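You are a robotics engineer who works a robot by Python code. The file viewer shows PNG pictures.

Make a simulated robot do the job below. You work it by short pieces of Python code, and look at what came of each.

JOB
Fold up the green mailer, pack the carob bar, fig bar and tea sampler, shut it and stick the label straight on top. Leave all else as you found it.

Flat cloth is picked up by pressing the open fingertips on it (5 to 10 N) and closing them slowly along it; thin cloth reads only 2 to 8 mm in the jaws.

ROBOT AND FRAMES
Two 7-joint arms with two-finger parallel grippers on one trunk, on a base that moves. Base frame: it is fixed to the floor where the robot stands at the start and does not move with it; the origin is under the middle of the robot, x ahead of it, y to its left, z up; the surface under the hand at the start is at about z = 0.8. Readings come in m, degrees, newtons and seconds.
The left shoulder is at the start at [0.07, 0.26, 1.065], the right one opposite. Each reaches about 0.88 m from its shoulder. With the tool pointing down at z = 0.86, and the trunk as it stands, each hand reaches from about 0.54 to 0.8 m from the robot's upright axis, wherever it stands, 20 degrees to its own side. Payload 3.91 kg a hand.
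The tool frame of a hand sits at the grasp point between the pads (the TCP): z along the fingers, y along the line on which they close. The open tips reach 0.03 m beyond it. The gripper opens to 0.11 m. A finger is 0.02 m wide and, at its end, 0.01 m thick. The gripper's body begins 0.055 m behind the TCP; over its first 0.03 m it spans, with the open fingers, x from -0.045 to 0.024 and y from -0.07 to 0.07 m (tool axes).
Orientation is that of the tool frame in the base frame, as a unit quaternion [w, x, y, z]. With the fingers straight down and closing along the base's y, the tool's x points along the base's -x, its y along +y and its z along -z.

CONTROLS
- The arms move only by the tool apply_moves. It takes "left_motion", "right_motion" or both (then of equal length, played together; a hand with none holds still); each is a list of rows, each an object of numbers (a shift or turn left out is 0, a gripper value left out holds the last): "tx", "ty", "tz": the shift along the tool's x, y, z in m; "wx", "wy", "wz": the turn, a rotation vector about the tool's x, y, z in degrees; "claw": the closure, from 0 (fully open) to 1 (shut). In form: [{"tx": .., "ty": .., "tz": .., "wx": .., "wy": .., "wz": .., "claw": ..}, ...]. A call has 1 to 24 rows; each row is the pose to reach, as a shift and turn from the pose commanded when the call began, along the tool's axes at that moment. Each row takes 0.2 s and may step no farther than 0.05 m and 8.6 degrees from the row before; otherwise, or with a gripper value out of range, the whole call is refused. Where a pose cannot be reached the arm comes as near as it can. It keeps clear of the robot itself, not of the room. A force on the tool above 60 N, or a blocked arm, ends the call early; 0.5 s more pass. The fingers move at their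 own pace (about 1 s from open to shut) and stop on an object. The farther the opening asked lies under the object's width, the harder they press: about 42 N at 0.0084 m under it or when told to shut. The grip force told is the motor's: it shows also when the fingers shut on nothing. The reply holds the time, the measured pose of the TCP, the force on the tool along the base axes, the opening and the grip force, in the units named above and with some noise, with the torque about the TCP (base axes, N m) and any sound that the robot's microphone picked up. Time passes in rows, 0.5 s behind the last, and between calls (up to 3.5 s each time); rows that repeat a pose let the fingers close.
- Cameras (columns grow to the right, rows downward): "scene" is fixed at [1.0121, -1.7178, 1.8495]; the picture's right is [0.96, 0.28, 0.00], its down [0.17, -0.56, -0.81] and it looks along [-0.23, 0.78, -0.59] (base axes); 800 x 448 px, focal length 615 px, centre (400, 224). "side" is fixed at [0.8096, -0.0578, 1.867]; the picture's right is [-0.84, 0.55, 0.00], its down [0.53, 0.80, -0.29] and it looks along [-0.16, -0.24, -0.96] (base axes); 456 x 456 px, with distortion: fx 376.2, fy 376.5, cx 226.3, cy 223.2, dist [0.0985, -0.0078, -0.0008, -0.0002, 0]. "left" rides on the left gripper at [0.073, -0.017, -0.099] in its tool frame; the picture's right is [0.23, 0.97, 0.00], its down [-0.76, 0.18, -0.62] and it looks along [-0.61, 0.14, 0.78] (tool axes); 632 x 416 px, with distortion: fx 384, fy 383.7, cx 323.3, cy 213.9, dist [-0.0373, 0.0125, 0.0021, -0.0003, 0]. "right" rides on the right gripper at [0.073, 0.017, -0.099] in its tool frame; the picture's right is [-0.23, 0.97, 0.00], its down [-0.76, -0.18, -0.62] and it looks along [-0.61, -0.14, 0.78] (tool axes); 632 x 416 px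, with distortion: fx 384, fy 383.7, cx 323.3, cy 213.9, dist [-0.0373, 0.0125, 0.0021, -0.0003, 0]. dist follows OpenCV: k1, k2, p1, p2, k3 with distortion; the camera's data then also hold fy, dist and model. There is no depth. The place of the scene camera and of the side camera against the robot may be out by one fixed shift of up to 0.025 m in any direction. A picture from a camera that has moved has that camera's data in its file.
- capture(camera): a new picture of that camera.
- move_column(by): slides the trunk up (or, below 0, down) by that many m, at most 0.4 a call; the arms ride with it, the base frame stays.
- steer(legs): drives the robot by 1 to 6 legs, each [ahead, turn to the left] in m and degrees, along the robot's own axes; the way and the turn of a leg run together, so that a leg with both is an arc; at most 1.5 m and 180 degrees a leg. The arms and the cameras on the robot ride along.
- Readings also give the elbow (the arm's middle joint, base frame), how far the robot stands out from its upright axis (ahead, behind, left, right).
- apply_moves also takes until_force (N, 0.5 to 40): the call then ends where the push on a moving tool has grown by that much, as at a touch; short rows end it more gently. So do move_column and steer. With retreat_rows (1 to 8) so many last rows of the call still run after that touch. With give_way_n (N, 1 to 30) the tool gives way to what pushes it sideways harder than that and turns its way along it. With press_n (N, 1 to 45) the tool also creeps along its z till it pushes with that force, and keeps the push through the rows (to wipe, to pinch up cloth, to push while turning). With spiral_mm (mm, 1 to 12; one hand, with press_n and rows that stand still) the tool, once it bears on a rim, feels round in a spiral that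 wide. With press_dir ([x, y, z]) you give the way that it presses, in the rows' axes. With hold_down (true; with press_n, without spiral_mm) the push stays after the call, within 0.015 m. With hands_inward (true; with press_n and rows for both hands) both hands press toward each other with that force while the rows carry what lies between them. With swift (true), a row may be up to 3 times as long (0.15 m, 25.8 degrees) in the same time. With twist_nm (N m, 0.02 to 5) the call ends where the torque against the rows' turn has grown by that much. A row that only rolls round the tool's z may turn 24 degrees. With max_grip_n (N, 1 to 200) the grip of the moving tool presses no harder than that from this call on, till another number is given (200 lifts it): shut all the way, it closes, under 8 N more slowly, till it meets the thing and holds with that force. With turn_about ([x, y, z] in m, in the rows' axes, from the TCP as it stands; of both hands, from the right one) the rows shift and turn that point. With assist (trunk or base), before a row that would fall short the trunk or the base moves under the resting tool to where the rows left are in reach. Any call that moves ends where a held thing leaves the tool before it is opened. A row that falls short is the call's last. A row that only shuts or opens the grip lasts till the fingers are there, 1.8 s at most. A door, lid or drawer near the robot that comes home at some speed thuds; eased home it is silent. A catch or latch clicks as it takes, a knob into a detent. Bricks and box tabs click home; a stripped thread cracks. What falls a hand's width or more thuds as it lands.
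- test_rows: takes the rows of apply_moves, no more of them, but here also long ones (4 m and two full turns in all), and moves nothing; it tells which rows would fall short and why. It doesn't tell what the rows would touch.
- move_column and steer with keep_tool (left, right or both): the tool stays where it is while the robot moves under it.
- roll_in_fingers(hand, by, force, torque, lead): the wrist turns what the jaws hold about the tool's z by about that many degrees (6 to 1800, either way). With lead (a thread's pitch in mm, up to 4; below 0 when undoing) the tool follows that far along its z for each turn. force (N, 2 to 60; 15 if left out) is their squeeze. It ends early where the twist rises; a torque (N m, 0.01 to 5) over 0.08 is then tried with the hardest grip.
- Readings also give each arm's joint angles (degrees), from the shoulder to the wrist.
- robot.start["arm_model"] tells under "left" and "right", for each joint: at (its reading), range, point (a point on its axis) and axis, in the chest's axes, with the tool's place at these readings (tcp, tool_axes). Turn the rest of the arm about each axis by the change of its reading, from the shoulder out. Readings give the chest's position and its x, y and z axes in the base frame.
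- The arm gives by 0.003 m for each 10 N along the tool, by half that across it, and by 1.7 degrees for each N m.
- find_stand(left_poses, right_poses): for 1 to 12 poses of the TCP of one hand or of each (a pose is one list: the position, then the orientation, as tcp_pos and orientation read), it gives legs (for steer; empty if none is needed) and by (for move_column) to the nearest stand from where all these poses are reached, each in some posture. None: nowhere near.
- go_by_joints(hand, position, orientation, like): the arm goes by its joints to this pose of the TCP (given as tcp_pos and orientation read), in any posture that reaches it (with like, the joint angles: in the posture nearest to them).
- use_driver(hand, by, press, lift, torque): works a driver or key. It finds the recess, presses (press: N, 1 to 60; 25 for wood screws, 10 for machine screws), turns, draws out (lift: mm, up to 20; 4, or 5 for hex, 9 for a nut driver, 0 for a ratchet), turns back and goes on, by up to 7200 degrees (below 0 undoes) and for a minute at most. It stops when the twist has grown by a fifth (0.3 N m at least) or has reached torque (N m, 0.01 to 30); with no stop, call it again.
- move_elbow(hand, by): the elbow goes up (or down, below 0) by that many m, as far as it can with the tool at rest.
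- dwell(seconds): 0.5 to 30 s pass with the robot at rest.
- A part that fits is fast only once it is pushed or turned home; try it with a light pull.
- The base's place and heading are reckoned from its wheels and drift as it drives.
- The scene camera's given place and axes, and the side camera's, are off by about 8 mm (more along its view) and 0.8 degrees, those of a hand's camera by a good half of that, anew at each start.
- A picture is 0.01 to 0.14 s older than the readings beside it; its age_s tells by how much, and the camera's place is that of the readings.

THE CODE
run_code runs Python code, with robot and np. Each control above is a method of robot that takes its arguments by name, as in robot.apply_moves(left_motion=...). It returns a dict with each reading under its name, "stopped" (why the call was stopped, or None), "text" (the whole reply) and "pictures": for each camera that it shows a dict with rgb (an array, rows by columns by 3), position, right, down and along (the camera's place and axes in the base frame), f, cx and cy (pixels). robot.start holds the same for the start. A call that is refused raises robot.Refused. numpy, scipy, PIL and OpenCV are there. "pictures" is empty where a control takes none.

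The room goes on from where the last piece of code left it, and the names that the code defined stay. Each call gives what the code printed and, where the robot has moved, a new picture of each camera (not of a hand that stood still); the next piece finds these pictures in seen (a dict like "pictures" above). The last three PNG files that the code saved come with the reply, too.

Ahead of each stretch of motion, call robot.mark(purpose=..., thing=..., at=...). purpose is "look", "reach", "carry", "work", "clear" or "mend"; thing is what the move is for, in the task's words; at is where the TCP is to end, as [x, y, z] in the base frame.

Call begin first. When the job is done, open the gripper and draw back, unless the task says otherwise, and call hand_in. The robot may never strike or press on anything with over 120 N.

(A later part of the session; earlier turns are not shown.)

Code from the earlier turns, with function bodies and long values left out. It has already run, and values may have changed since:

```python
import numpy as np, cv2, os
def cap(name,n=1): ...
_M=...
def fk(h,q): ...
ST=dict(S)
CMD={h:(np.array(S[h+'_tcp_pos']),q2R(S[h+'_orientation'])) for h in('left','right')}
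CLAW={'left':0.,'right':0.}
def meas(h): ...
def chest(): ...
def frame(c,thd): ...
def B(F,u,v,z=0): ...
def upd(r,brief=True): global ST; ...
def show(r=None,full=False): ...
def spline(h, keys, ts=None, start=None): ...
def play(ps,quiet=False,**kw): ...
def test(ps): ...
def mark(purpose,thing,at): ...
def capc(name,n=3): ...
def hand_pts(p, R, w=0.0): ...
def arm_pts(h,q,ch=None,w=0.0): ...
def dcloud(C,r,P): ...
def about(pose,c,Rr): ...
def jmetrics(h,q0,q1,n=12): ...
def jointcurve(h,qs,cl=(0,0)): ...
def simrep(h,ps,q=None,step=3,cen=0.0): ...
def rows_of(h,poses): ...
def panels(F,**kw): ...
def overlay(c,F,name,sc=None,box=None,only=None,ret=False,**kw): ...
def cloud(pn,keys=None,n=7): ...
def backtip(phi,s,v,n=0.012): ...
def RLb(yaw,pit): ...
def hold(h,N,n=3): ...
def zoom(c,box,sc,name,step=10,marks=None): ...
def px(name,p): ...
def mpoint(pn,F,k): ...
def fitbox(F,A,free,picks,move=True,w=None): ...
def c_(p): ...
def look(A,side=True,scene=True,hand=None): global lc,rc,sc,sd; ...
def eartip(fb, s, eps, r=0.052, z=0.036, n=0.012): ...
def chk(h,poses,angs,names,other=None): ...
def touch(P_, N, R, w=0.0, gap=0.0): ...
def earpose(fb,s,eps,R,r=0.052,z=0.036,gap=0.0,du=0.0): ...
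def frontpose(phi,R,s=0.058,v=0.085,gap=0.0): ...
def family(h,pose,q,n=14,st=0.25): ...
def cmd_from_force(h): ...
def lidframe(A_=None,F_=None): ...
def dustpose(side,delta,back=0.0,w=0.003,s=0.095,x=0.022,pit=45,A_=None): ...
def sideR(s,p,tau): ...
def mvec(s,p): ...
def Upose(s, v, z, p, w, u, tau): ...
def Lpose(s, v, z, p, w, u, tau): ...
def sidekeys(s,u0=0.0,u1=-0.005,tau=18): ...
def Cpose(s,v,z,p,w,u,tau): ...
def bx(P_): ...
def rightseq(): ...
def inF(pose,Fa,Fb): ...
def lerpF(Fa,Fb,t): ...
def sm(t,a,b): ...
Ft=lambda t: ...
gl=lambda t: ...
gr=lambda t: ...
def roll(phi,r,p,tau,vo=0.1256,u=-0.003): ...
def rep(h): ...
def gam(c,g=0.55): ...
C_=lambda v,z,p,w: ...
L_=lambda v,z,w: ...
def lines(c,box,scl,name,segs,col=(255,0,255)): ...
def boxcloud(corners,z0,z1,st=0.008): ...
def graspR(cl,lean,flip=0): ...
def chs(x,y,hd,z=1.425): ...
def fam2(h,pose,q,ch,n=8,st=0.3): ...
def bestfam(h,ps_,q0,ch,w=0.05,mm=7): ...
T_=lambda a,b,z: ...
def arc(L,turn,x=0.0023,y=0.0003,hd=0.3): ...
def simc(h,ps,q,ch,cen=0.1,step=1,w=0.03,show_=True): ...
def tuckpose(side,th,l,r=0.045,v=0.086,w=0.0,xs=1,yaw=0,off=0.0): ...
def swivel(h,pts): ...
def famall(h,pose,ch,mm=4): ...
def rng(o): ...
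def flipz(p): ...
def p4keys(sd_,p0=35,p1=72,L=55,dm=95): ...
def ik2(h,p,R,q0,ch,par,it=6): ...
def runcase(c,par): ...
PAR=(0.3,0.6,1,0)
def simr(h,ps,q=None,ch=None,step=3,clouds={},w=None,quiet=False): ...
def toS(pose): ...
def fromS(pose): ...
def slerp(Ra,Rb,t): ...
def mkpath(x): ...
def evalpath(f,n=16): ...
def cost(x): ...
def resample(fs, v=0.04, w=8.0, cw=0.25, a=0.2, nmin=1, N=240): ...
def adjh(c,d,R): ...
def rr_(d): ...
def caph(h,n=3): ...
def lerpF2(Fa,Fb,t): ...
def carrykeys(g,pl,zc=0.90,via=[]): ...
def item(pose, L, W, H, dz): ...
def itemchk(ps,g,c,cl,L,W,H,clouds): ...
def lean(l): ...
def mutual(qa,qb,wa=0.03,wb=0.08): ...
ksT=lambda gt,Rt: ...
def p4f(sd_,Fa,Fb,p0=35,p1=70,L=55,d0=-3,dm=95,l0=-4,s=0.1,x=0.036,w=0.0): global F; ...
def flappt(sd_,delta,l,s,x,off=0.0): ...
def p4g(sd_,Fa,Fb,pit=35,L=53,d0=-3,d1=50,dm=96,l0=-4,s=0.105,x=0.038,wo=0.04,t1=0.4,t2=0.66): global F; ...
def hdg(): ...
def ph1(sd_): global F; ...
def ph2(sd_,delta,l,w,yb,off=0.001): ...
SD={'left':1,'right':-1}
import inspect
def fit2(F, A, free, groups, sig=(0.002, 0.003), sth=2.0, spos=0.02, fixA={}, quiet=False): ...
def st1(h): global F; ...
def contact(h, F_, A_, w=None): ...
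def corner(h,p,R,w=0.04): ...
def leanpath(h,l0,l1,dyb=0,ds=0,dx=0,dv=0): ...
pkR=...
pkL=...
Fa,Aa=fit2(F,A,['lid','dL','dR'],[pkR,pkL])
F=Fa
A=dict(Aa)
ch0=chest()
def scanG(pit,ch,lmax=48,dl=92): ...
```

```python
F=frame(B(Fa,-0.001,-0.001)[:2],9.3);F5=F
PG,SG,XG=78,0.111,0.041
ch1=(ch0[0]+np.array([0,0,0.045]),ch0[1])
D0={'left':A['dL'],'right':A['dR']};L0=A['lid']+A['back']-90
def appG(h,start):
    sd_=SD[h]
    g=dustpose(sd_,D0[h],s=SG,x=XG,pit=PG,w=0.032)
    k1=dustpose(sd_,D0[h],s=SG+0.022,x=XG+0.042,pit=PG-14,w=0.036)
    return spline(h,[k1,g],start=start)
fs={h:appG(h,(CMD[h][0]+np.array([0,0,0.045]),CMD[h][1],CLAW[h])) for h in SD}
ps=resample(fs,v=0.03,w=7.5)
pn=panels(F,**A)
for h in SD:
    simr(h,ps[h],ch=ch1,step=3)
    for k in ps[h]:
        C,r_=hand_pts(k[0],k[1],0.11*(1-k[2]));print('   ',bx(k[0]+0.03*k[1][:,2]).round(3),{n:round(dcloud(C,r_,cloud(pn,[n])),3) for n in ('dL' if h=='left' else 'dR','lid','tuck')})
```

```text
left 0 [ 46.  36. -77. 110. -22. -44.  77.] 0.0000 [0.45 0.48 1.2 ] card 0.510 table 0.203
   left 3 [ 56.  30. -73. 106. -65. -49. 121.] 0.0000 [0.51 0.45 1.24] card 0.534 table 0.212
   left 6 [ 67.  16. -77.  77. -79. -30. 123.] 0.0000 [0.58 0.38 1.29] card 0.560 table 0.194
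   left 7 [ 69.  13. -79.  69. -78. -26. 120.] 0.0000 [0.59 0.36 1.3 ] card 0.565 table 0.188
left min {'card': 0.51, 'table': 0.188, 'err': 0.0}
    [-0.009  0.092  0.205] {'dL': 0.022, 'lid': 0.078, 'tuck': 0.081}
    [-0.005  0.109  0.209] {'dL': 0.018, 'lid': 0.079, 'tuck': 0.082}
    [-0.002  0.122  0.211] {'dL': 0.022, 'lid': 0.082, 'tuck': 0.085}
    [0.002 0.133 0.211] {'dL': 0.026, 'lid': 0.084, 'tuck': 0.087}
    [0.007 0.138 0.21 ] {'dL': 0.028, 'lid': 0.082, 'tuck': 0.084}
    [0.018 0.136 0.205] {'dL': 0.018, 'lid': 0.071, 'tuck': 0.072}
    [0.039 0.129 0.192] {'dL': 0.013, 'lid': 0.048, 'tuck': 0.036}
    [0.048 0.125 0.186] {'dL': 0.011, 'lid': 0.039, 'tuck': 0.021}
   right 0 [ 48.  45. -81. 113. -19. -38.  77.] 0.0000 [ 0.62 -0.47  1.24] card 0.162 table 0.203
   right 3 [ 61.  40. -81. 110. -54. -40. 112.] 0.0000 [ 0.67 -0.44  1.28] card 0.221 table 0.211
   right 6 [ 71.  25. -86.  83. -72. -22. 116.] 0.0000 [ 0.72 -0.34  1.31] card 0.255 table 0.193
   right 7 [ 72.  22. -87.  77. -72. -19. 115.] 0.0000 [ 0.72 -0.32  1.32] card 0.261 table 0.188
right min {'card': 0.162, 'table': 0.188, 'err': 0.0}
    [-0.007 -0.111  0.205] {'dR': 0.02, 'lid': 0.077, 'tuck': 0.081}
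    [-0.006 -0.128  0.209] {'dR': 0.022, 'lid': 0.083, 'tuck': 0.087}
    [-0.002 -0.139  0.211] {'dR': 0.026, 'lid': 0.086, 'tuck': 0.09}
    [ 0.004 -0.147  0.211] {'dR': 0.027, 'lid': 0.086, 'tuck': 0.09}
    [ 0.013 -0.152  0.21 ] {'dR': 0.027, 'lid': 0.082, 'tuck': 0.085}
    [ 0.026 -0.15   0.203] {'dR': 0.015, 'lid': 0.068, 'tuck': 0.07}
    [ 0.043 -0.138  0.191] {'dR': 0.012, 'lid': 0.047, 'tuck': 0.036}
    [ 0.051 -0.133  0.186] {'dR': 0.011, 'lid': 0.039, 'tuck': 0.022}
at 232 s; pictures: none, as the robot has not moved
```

```python
mark('mend','dust flaps of the green mailer',ps['right'][-1][0])
z0=chest()[0][2]
r=upd(robot.move_column(by=0.045));show(r)
dz=chest()[0][2]-z0;print('dz',dz)
for h in SD:
    CMD[h]=(CMD[h][0]+np.array([0,0,dz]),CMD[h][1]);print(h,(CMD[h][0]-meas(h)[0]).round(4))
fs={h:appG(h,None) for h in SD}
ps=resample(fs,v=0.025,w=7.0)
r=play(ps)
rep('left');rep('right')
rc=caph('right');lc=cap('left',3);sd=capc('side')
overlay(gam(rc),F,'a.png',box=(0,0,632,416),sc=2,**A)
overlay(gam(lc),F,'b.png',box=(0,0,632,416),sc=2,**A)
```

```text
t 233.3 stopped: None
left tip [0.756  0.138  1.0076] err [-1.5  2.  47.6] 0.3 F [0.3, -0.3, 0.0] T [0.01, 0.02, -0.03] open 0.0398 0.1 q [46, 37, -79, 109, -18, -41, 73] elb [0.4461, 0.4755, 1.2045]
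right tip [ 0.7934 -0.0471  1.0055] err [ 1.9  1.4 44.8] 0.2 F [0.3, -0.1, -0.2] T [0.01, 0.0, -0.02] open 0.0398 0.0 q [47, 44, -82, 111, -14, -36, 73] elb [0.6217, -0.4709, 1.2307]
dz 0.04609999999999981
left [ 0.0015 -0.002  -0.0015]
right [-0.0019 -0.0014  0.0013]
t 236.0 stopped: None
left joints allow a turn about the tool's z of: [320.0, -50.0] | right joints allow a turn about the tool's z of: [60.0, -310.0]
left tip [0.8067 0.1882 0.9913] err [-1.1  2.5  2.1] 0.3 F [1.3, -0.4, -0.2] T [0.02, -0.04, -0.01] open 0.0319 0.1 q [74, 14, -89, 72, -73, -19, 125] elb [0.5973, 0.3663, 1.3204]
right tip [ 0.8545 -0.0673  0.9868] err [ 1.9  1.3 -2.4] 0.2 F [0.8, -1.4, 0.5] T [-0.02, -0.02, -0.02] open 0.0332 0.0 q [71, 21, -84, 76, -74, -20, 113] elb [0.7182, -0.3132, 1.3104]
left tipbox [0.0471 0.1282 0.1883] F [ 1.2 -0.6 -0.2] w 0.0319 0.1
right tipbox [ 0.053  -0.1317  0.1838] F [ 0.6 -1.5  0.5] w 0.0332 0.0
at 236 s; pictures: scene, right, left, side, a.png, b.png
```

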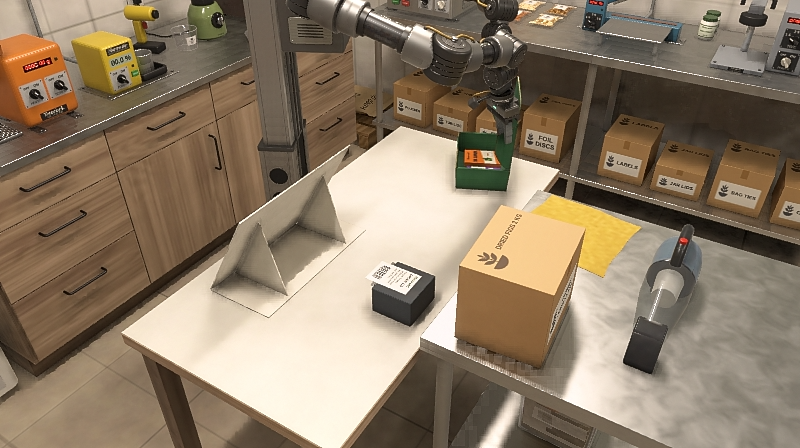

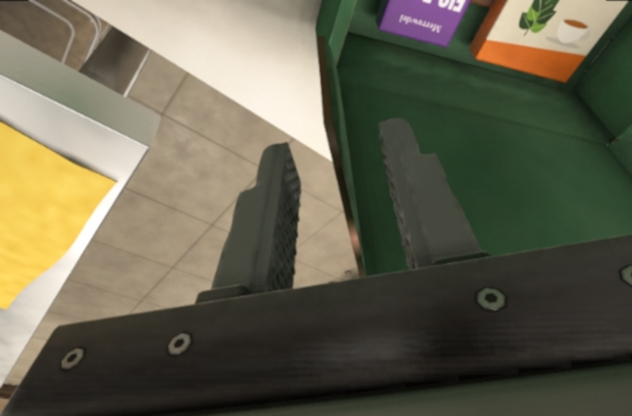

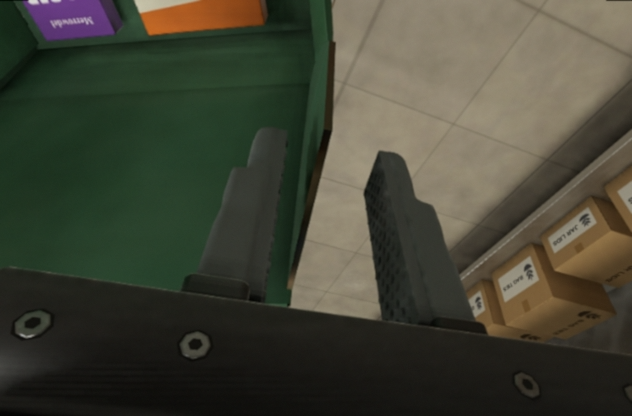

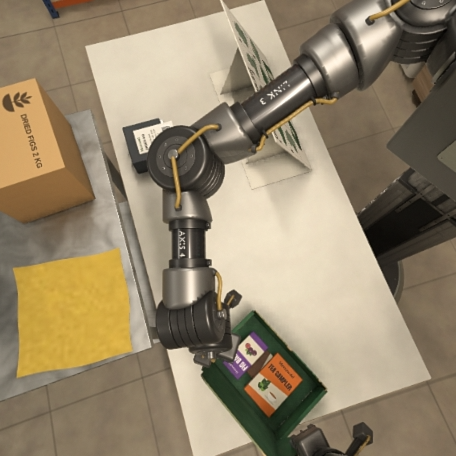

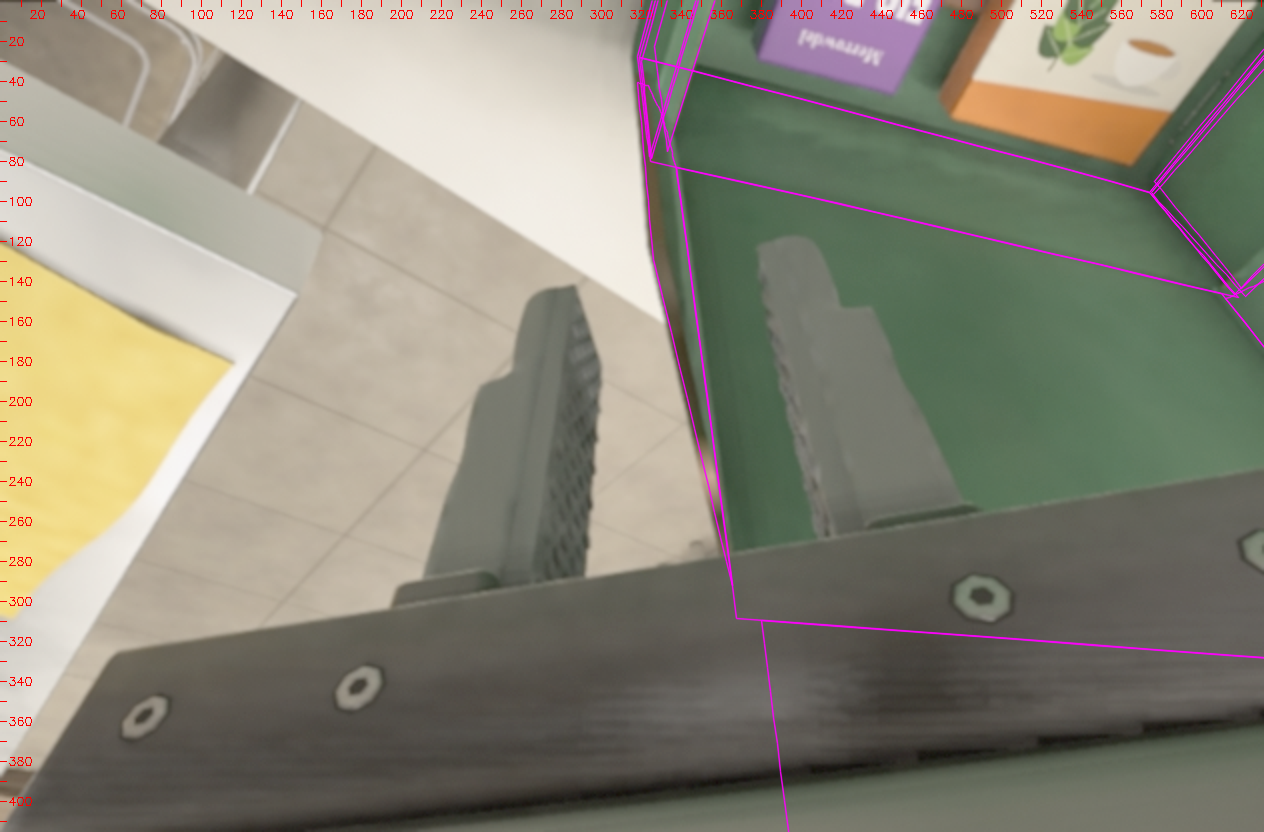

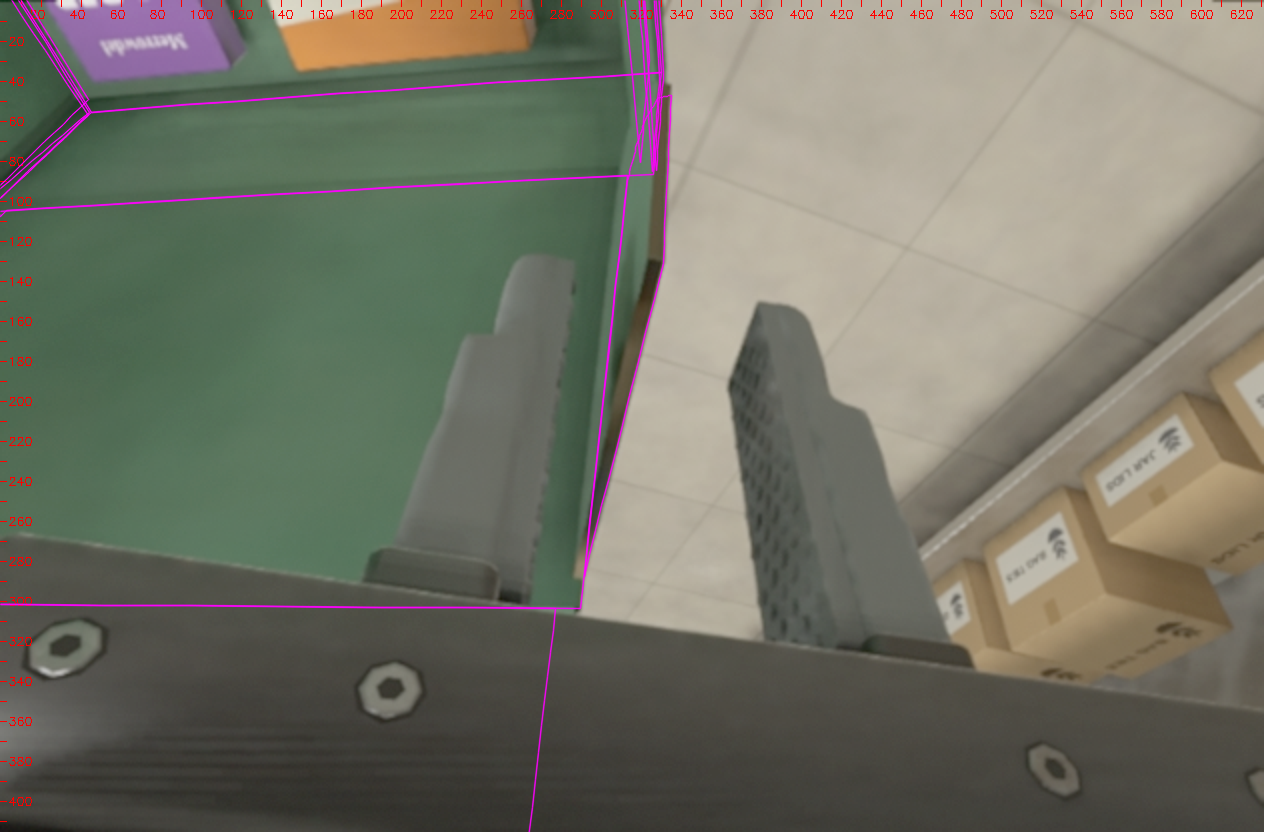

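```python
ERR={h:meas(h)[0]-CMD[h][0] for h in SD};print(ERR)
def gpose(h,d,l,w=0.0,k=1.0):
    p,R,c=dustpose(SD[h],d,s=SG,x=XG,pit=PG,w=w,A_=lean(l));return (p-k*ERR[h],R,c)
mark('mend','dust flaps of the green mailer',gpose('right',D0['right'],L0)[0])
ps={h:[gpose(h,D0[h],L0,0.008,0.7),gpose(h,D0[h],L0,0.0,1),gpose(h,D0[h],L0,0.0,1)] for h in SD}
r=play(ps);rep('left');rep('right')
DG=94
fs={h:(lambda t,h=h:gpose(h,D0[h]+(DG-D0[h])*t,L0+(3-L0)*t*t)) for h in SD}
ps=resample(fs,v=0.025,w=7.0)
for h in SD: simr(h,ps[h],quiet=True)
if max(ST['left_opening'],ST['right_opening'])<0.005:
    mark('work','dust flaps of the green mailer',ps['right'][-1][0])
    r=play(ps);rep('left');rep('right')
    A.update(dL=92,dR=92,lid=3+90-A['back'])
rc=caph('right');lc=cap('left',3);sd=capc('side')
overlay(gam(rc),F,'a.png',box=(0,0,632,416),sc=2,**A)
overlay(gam(lc),F,'b.png',box=(0,0,632,416),sc=2,**A)
```

```text
{'left': array([-0.0011,  0.0025,  0.0021]), 'right': array([ 0.0019,  0.0013, -0.0024])}
t 237.1 stopped: None
left joints allow a turn about the tool's z of: [320.0, -50.0] | right joints allow a turn about the tool's z of: [60.0, -310.0]
left tip [0.8089 0.1851 0.9882] err [0. 2. 1.] 0.3 F [-0.5, -1.5, -0.3] T [0.01, -0.02, -0.01] open 0.0152 0.1 q [74, 13, -90, 71, -73, -19, 124] elb [0.5976, 0.3611, 1.3201]
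right tip [ 0.8513 -0.0676  0.9885] err [ 0.5  2.2 -3. ] 0.3 F [-0.3, 0.7, 1.1] T [0.02, -0.03, 0.01] open 0.0129 0.1 q [72, 22, -86, 77, -73, -20, 115] elb [0.7202, -0.3161, 1.315]
left tipbox [0.0487 0.1248 0.1852] F [-0.7 -1.4 -0.3] w 0.0152 0.1
right tipbox [ 0.0497 -0.1315  0.1855] F [-0.2  0.7  1.1] w 0.0129 0.1
left min {'card': 0.518, 'table': 0.182, 'err': 0.0}
right min {'card': 0.263, 'table': 0.187, 'err': 0.0}
at 238 s; pictures: scene, right, left, side, a.png, b.png
```

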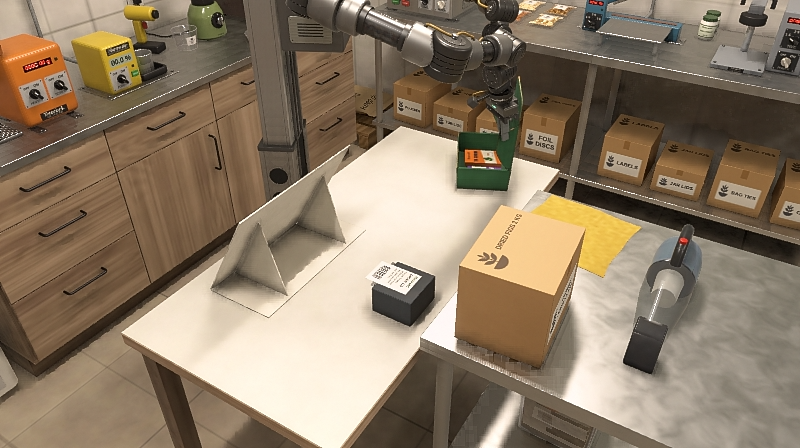

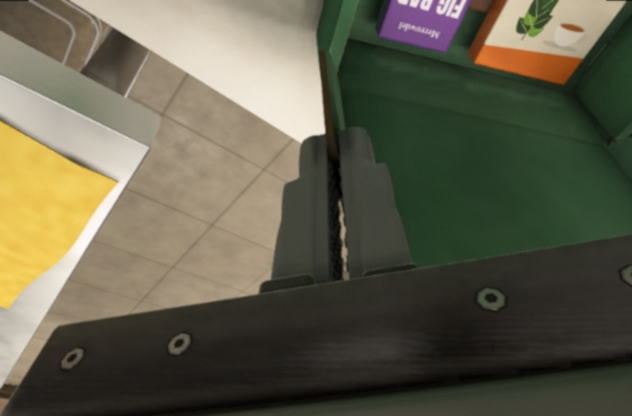

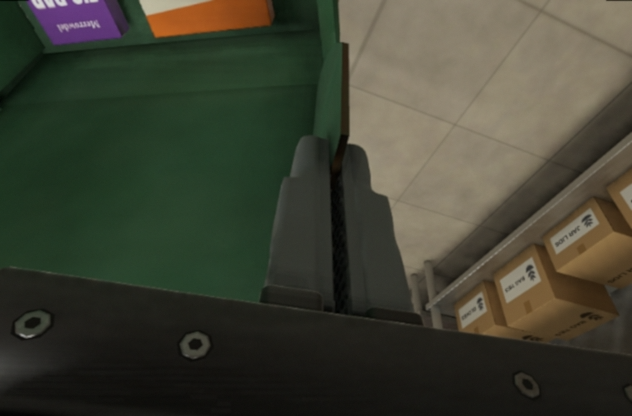

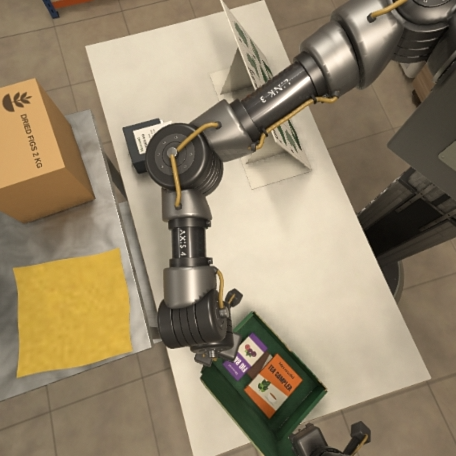

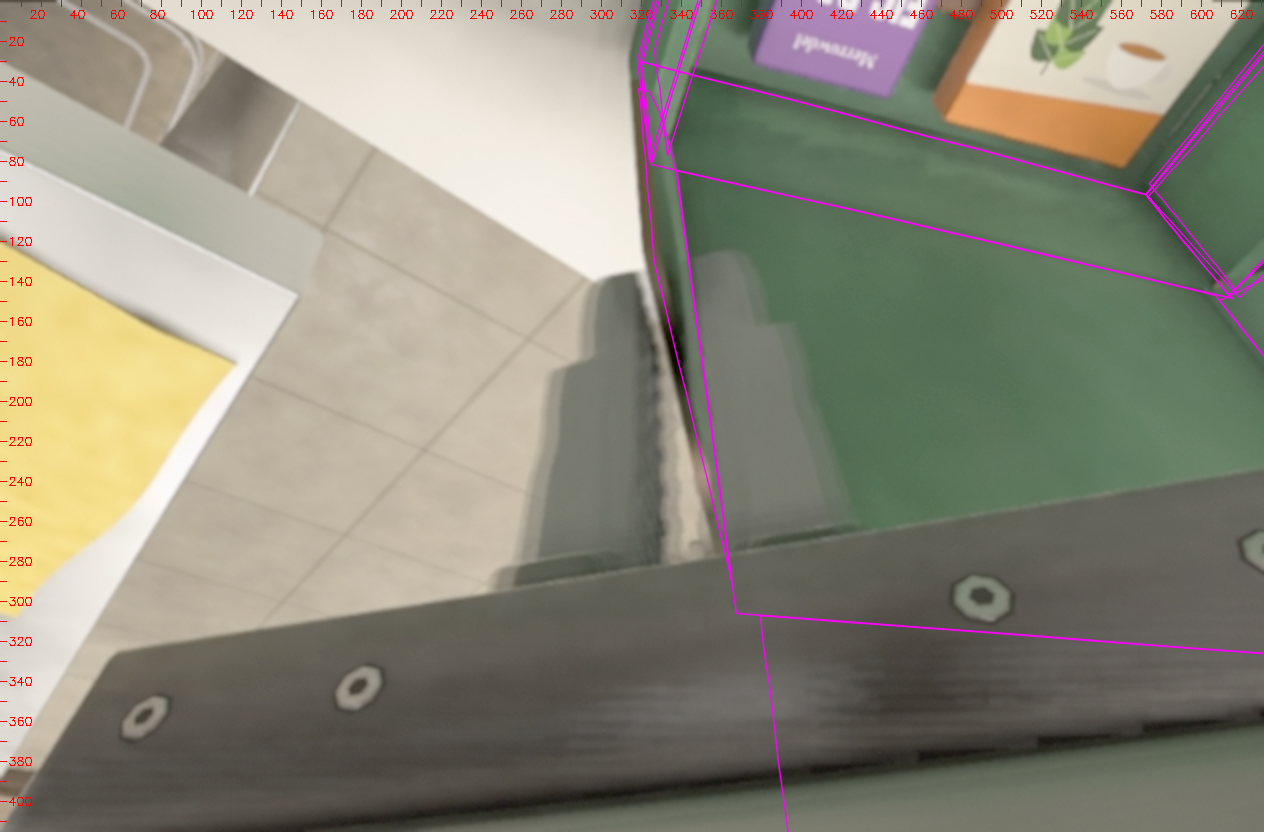

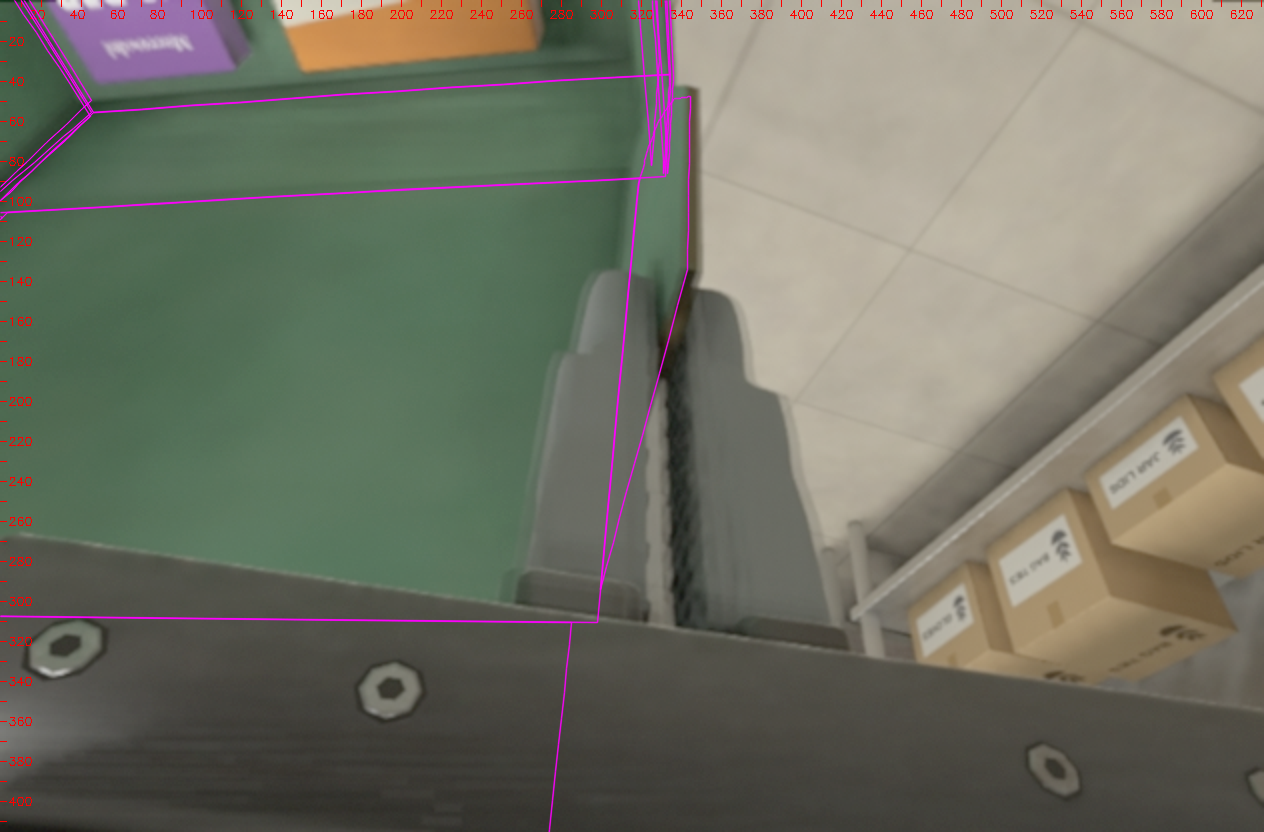

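```python
mark('work','dust flaps of the green mailer',ps['right'][-1][0])
print(len(ps['left']))
r=play(ps);rep('left');rep('right')
A.update(dL=92,dR=92,lid=3+90-A['back'])
rc=caph('right');lc=cap('left',3);sd=capc('side')
overlay(gam(rc),F,'a.png',box=(0,0,632,416),sc=2,**A)
overlay(gam(lc),F,'b.png',box=(0,0,632,416),sc=2,**A)
```

```text
6
t 239.4 stopped: None
left joints allow a turn about the tool's z of: [350.0, -20.0] | right joints allow a turn about the tool's z of: [10.0, -350.0]
left tip [0.7991 0.1696 0.9856] err [-0.8  3.5  2. ] 0.4 F [0.8, -0.2, 1.7] T [-0.08, 0.15, -0.08] open 0.0023 18.1 q [73, 11, -91, 76, -75, -28, 154] elb [0.5994, 0.3456, 1.3147]
right tip [ 0.8342 -0.0482  0.9847] err [ 1.4  1.8 -3.4] 0.2 F [-2.8, 1.7, -0.4] T [-0.01, -0.16, 0.16] open 0.0023 18.2 q [73, 17, -92, 83, -75, -29, 159] elb [0.7222, -0.2835, 1.3154]
left tipbox [0.0366 0.1111 0.1826] F [ 0.8 -0.3  1.7] w 0.0023 18.1
right tipbox [ 0.036  -0.1095  0.1817] F [-2.5  2.1 -0.4] w 0.0023 18.2
at 239 s; pictures: scene, right, left, side, a.png, b.png
```

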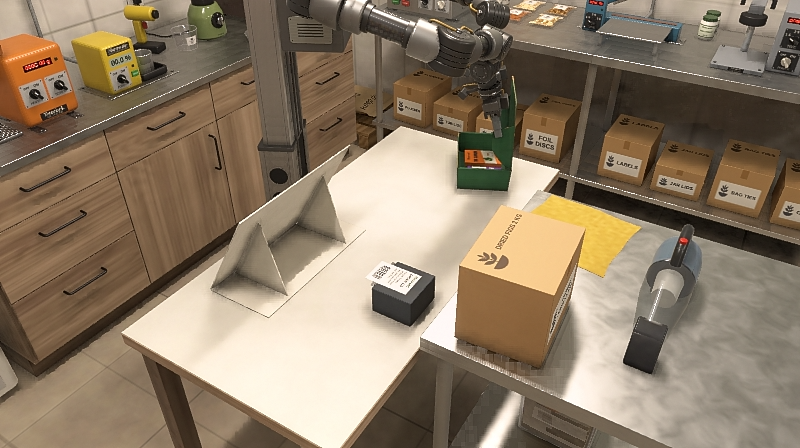

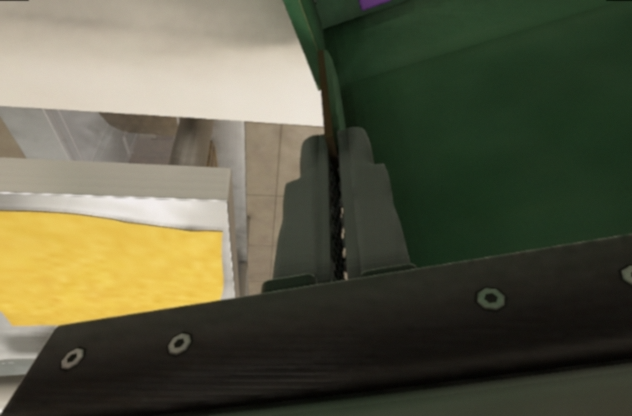

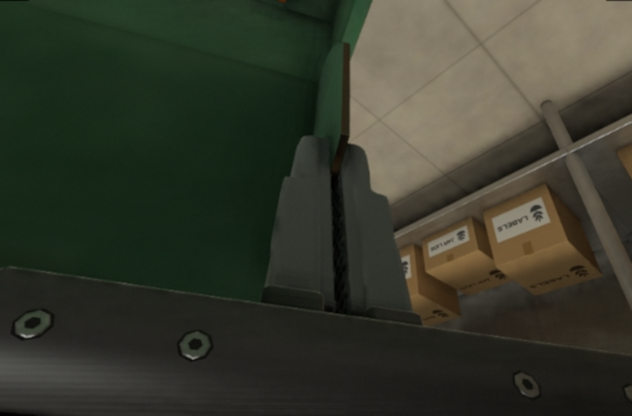

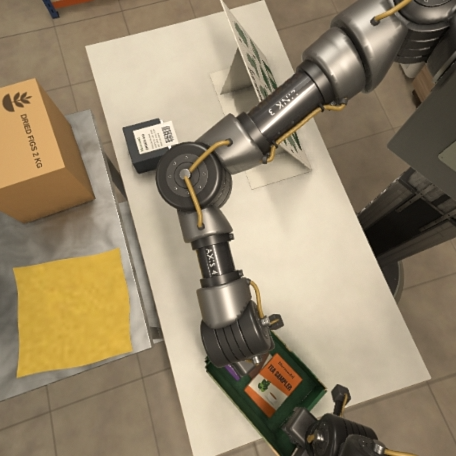

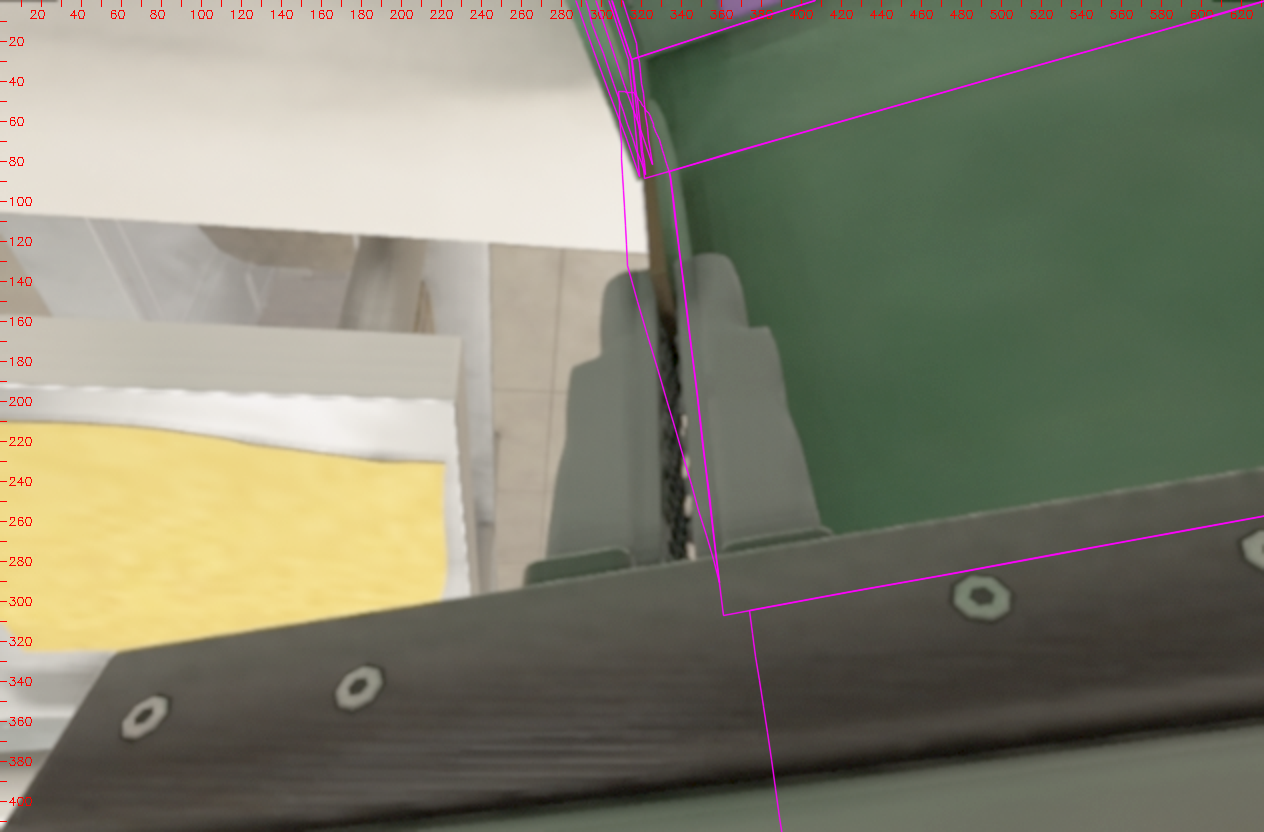

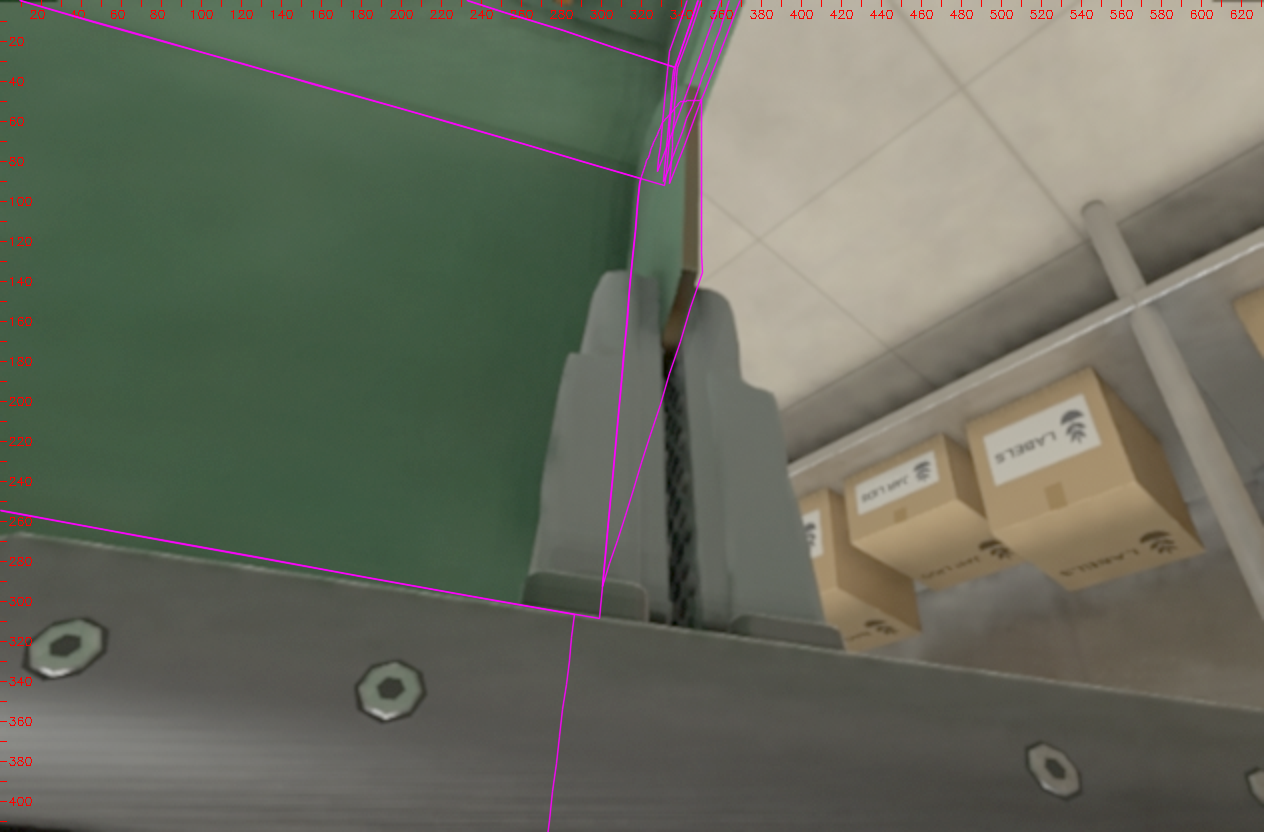

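```python
LG=47
fs={h:(lambda t,h=h:gpose(h,DG-2.5*sm(t,0.0,0.7),3+(LG-3)*t)) for h in SD}
ps=resample(fs,v=0.025,w=5.0)
for h in SD: simr(h,ps[h],step=2)
print(test(ps))
```

```text
   left 0 [ 73.  11. -93.  79. -73. -30. 156.] 0.0000 [0.6  0.35 1.31] card 0.515 table 0.181
   left 2 [ 71.  14. -97.  89. -69. -42. 161.] 0.0000 [0.59 0.36 1.3 ] card 0.500 table 0.172
   left 4 [  68.   16. -101.   96.  -64.  -56.  162.] 0.0000 [0.58 0.37 1.28] card 0.479 table 0.160
   left 6 [  65.   17. -109.  100.  -48.  -70.  155.] 0.0000 [0.57 0.38 1.26] card 0.458 table 0.144
   left 8 [  69.   11. -130.  100.  -24.  -80.  153.] 0.0000 [0.58 0.35 1.27] card 0.442 table 0.125
   left 10 [  70.    6. -140.   98.  -16.  -84.  156.] 0.0000 [0.59 0.32 1.27] card 0.435 table 0.101
left min {'card': 0.435, 'table': 0.101, 'err': 0.0}
   right 0 [ 74.  18. -94.  86. -74. -31. 162.] 0.0000 [ 0.72 -0.29  1.32] card 0.267 table 0.185
   right 2 [ 72.  19. -98.  95. -71. -43. 168.] 0.0000 [ 0.72 -0.3   1.31] card 0.258 table 0.177
   right 4 [  69.   20. -103.  102.  -68.  -57.  171.] 0.0000 [ 0.71 -0.31  1.29] card 0.244 table 0.164
   right 6 [  65.   20. -108.  104.  -58.  -73.  168.] 0.0000 [ 0.7  -0.31  1.26] card 0.228 table 0.149
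   right 8 [  68.   15. -126.  103.  -38.  -83.  166.] 0.0000 [ 0.71 -0.28  1.27] card 0.237 table 0.129
   right 10 [  68.   10. -135.  101.  -32.  -89.  168.] 0.0000 [ 0.7  -0.25  1.26] card 0.234 table 0.105
right min {'card': 0.228, 'table': 0.105, 'err': 0.0}
every row is in reach
{'stopped': None, 'text': 'every row is in reach', 'every row is in reach': '', 'pictures': {}}
at 239 s; pictures: scene, side
```

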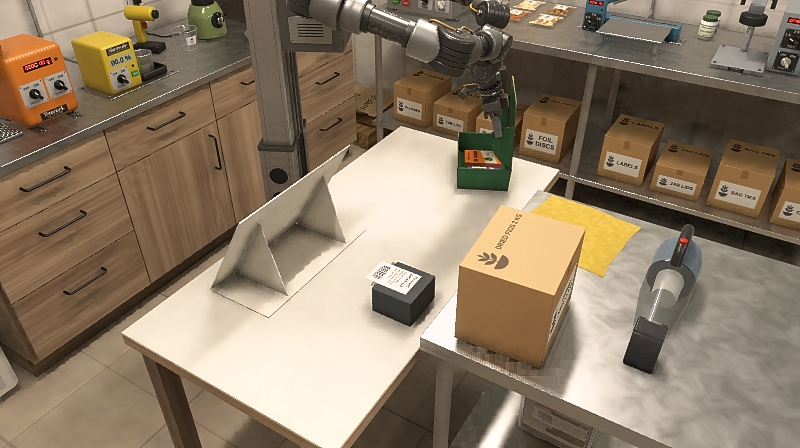

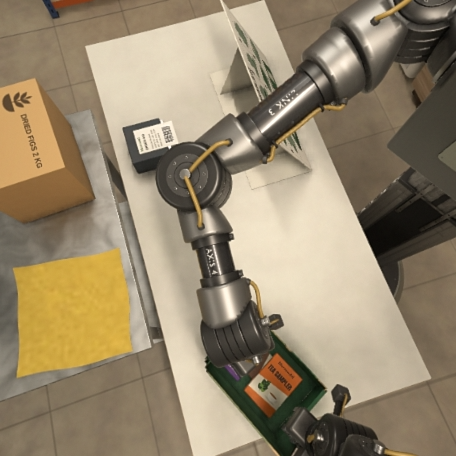

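```python
LG=45
fs={h:(lambda t,h=h:gpose(h,DG-2.5*sm(t,0.0,0.7),3+(LG-3)*t)) for h in SD}
ps=resample(fs,v=0.025,w=4.6)
mark('work','lid of the green mailer',ps['right'][-1][0])
r=play(ps);rep('left');rep('right')
A.update(dL=91,dR=91,lid=LG+90-A['back'])
rc=caph('right');lc=cap('left',3);sd=capc('side');sc=capc('scene')
overlay(gam(rc),F,'a.png',box=(0,0,632,416),sc=2,**A)
overlay(gam(lc),F,'b.png',box=(0,0,632,416),sc=2,**A)
overlay(sc,F,'c.png',**A)
```

```text
t 242.3 stopped: None
left joints allow a turn about the tool's z of: [360.0, -180.0] | right joints allow a turn about the tool's z of: [70.0, -360.0]
left tip [0.738  0.1607 0.9275] err [-1.6  2.7  2.3] 0.3 F [-0.7, -2.1, 4.4] T [0.08, 0.0, -0.11] open 0.0023 18.6 q [70, 8, -137, 100, -18, -83, 155] elb [0.5911, 0.3302, 1.2766]
right tip [ 0.7739 -0.0596  0.9285] err [ 1.2  2.  -1.2] 0.5 F [0.3, 1.1, -1.0] T [-0.1, -0.16, 0.08] open 0.0023 18.2 q [69, 12, -134, 102, -25, -87, 161] elb [0.7072, -0.2631, 1.2704]
left tipbox [-0.0252  0.1121  0.1245] F [-1.  -2.   4.4] w 0.0023 18.6
right tipbox [-0.0253 -0.1111  0.1255] F [ 0.5  1.  -1. ] w 0.0023 18.2
at 242 s; pictures: scene, right, left, side, a.png, b.png, c.png
```

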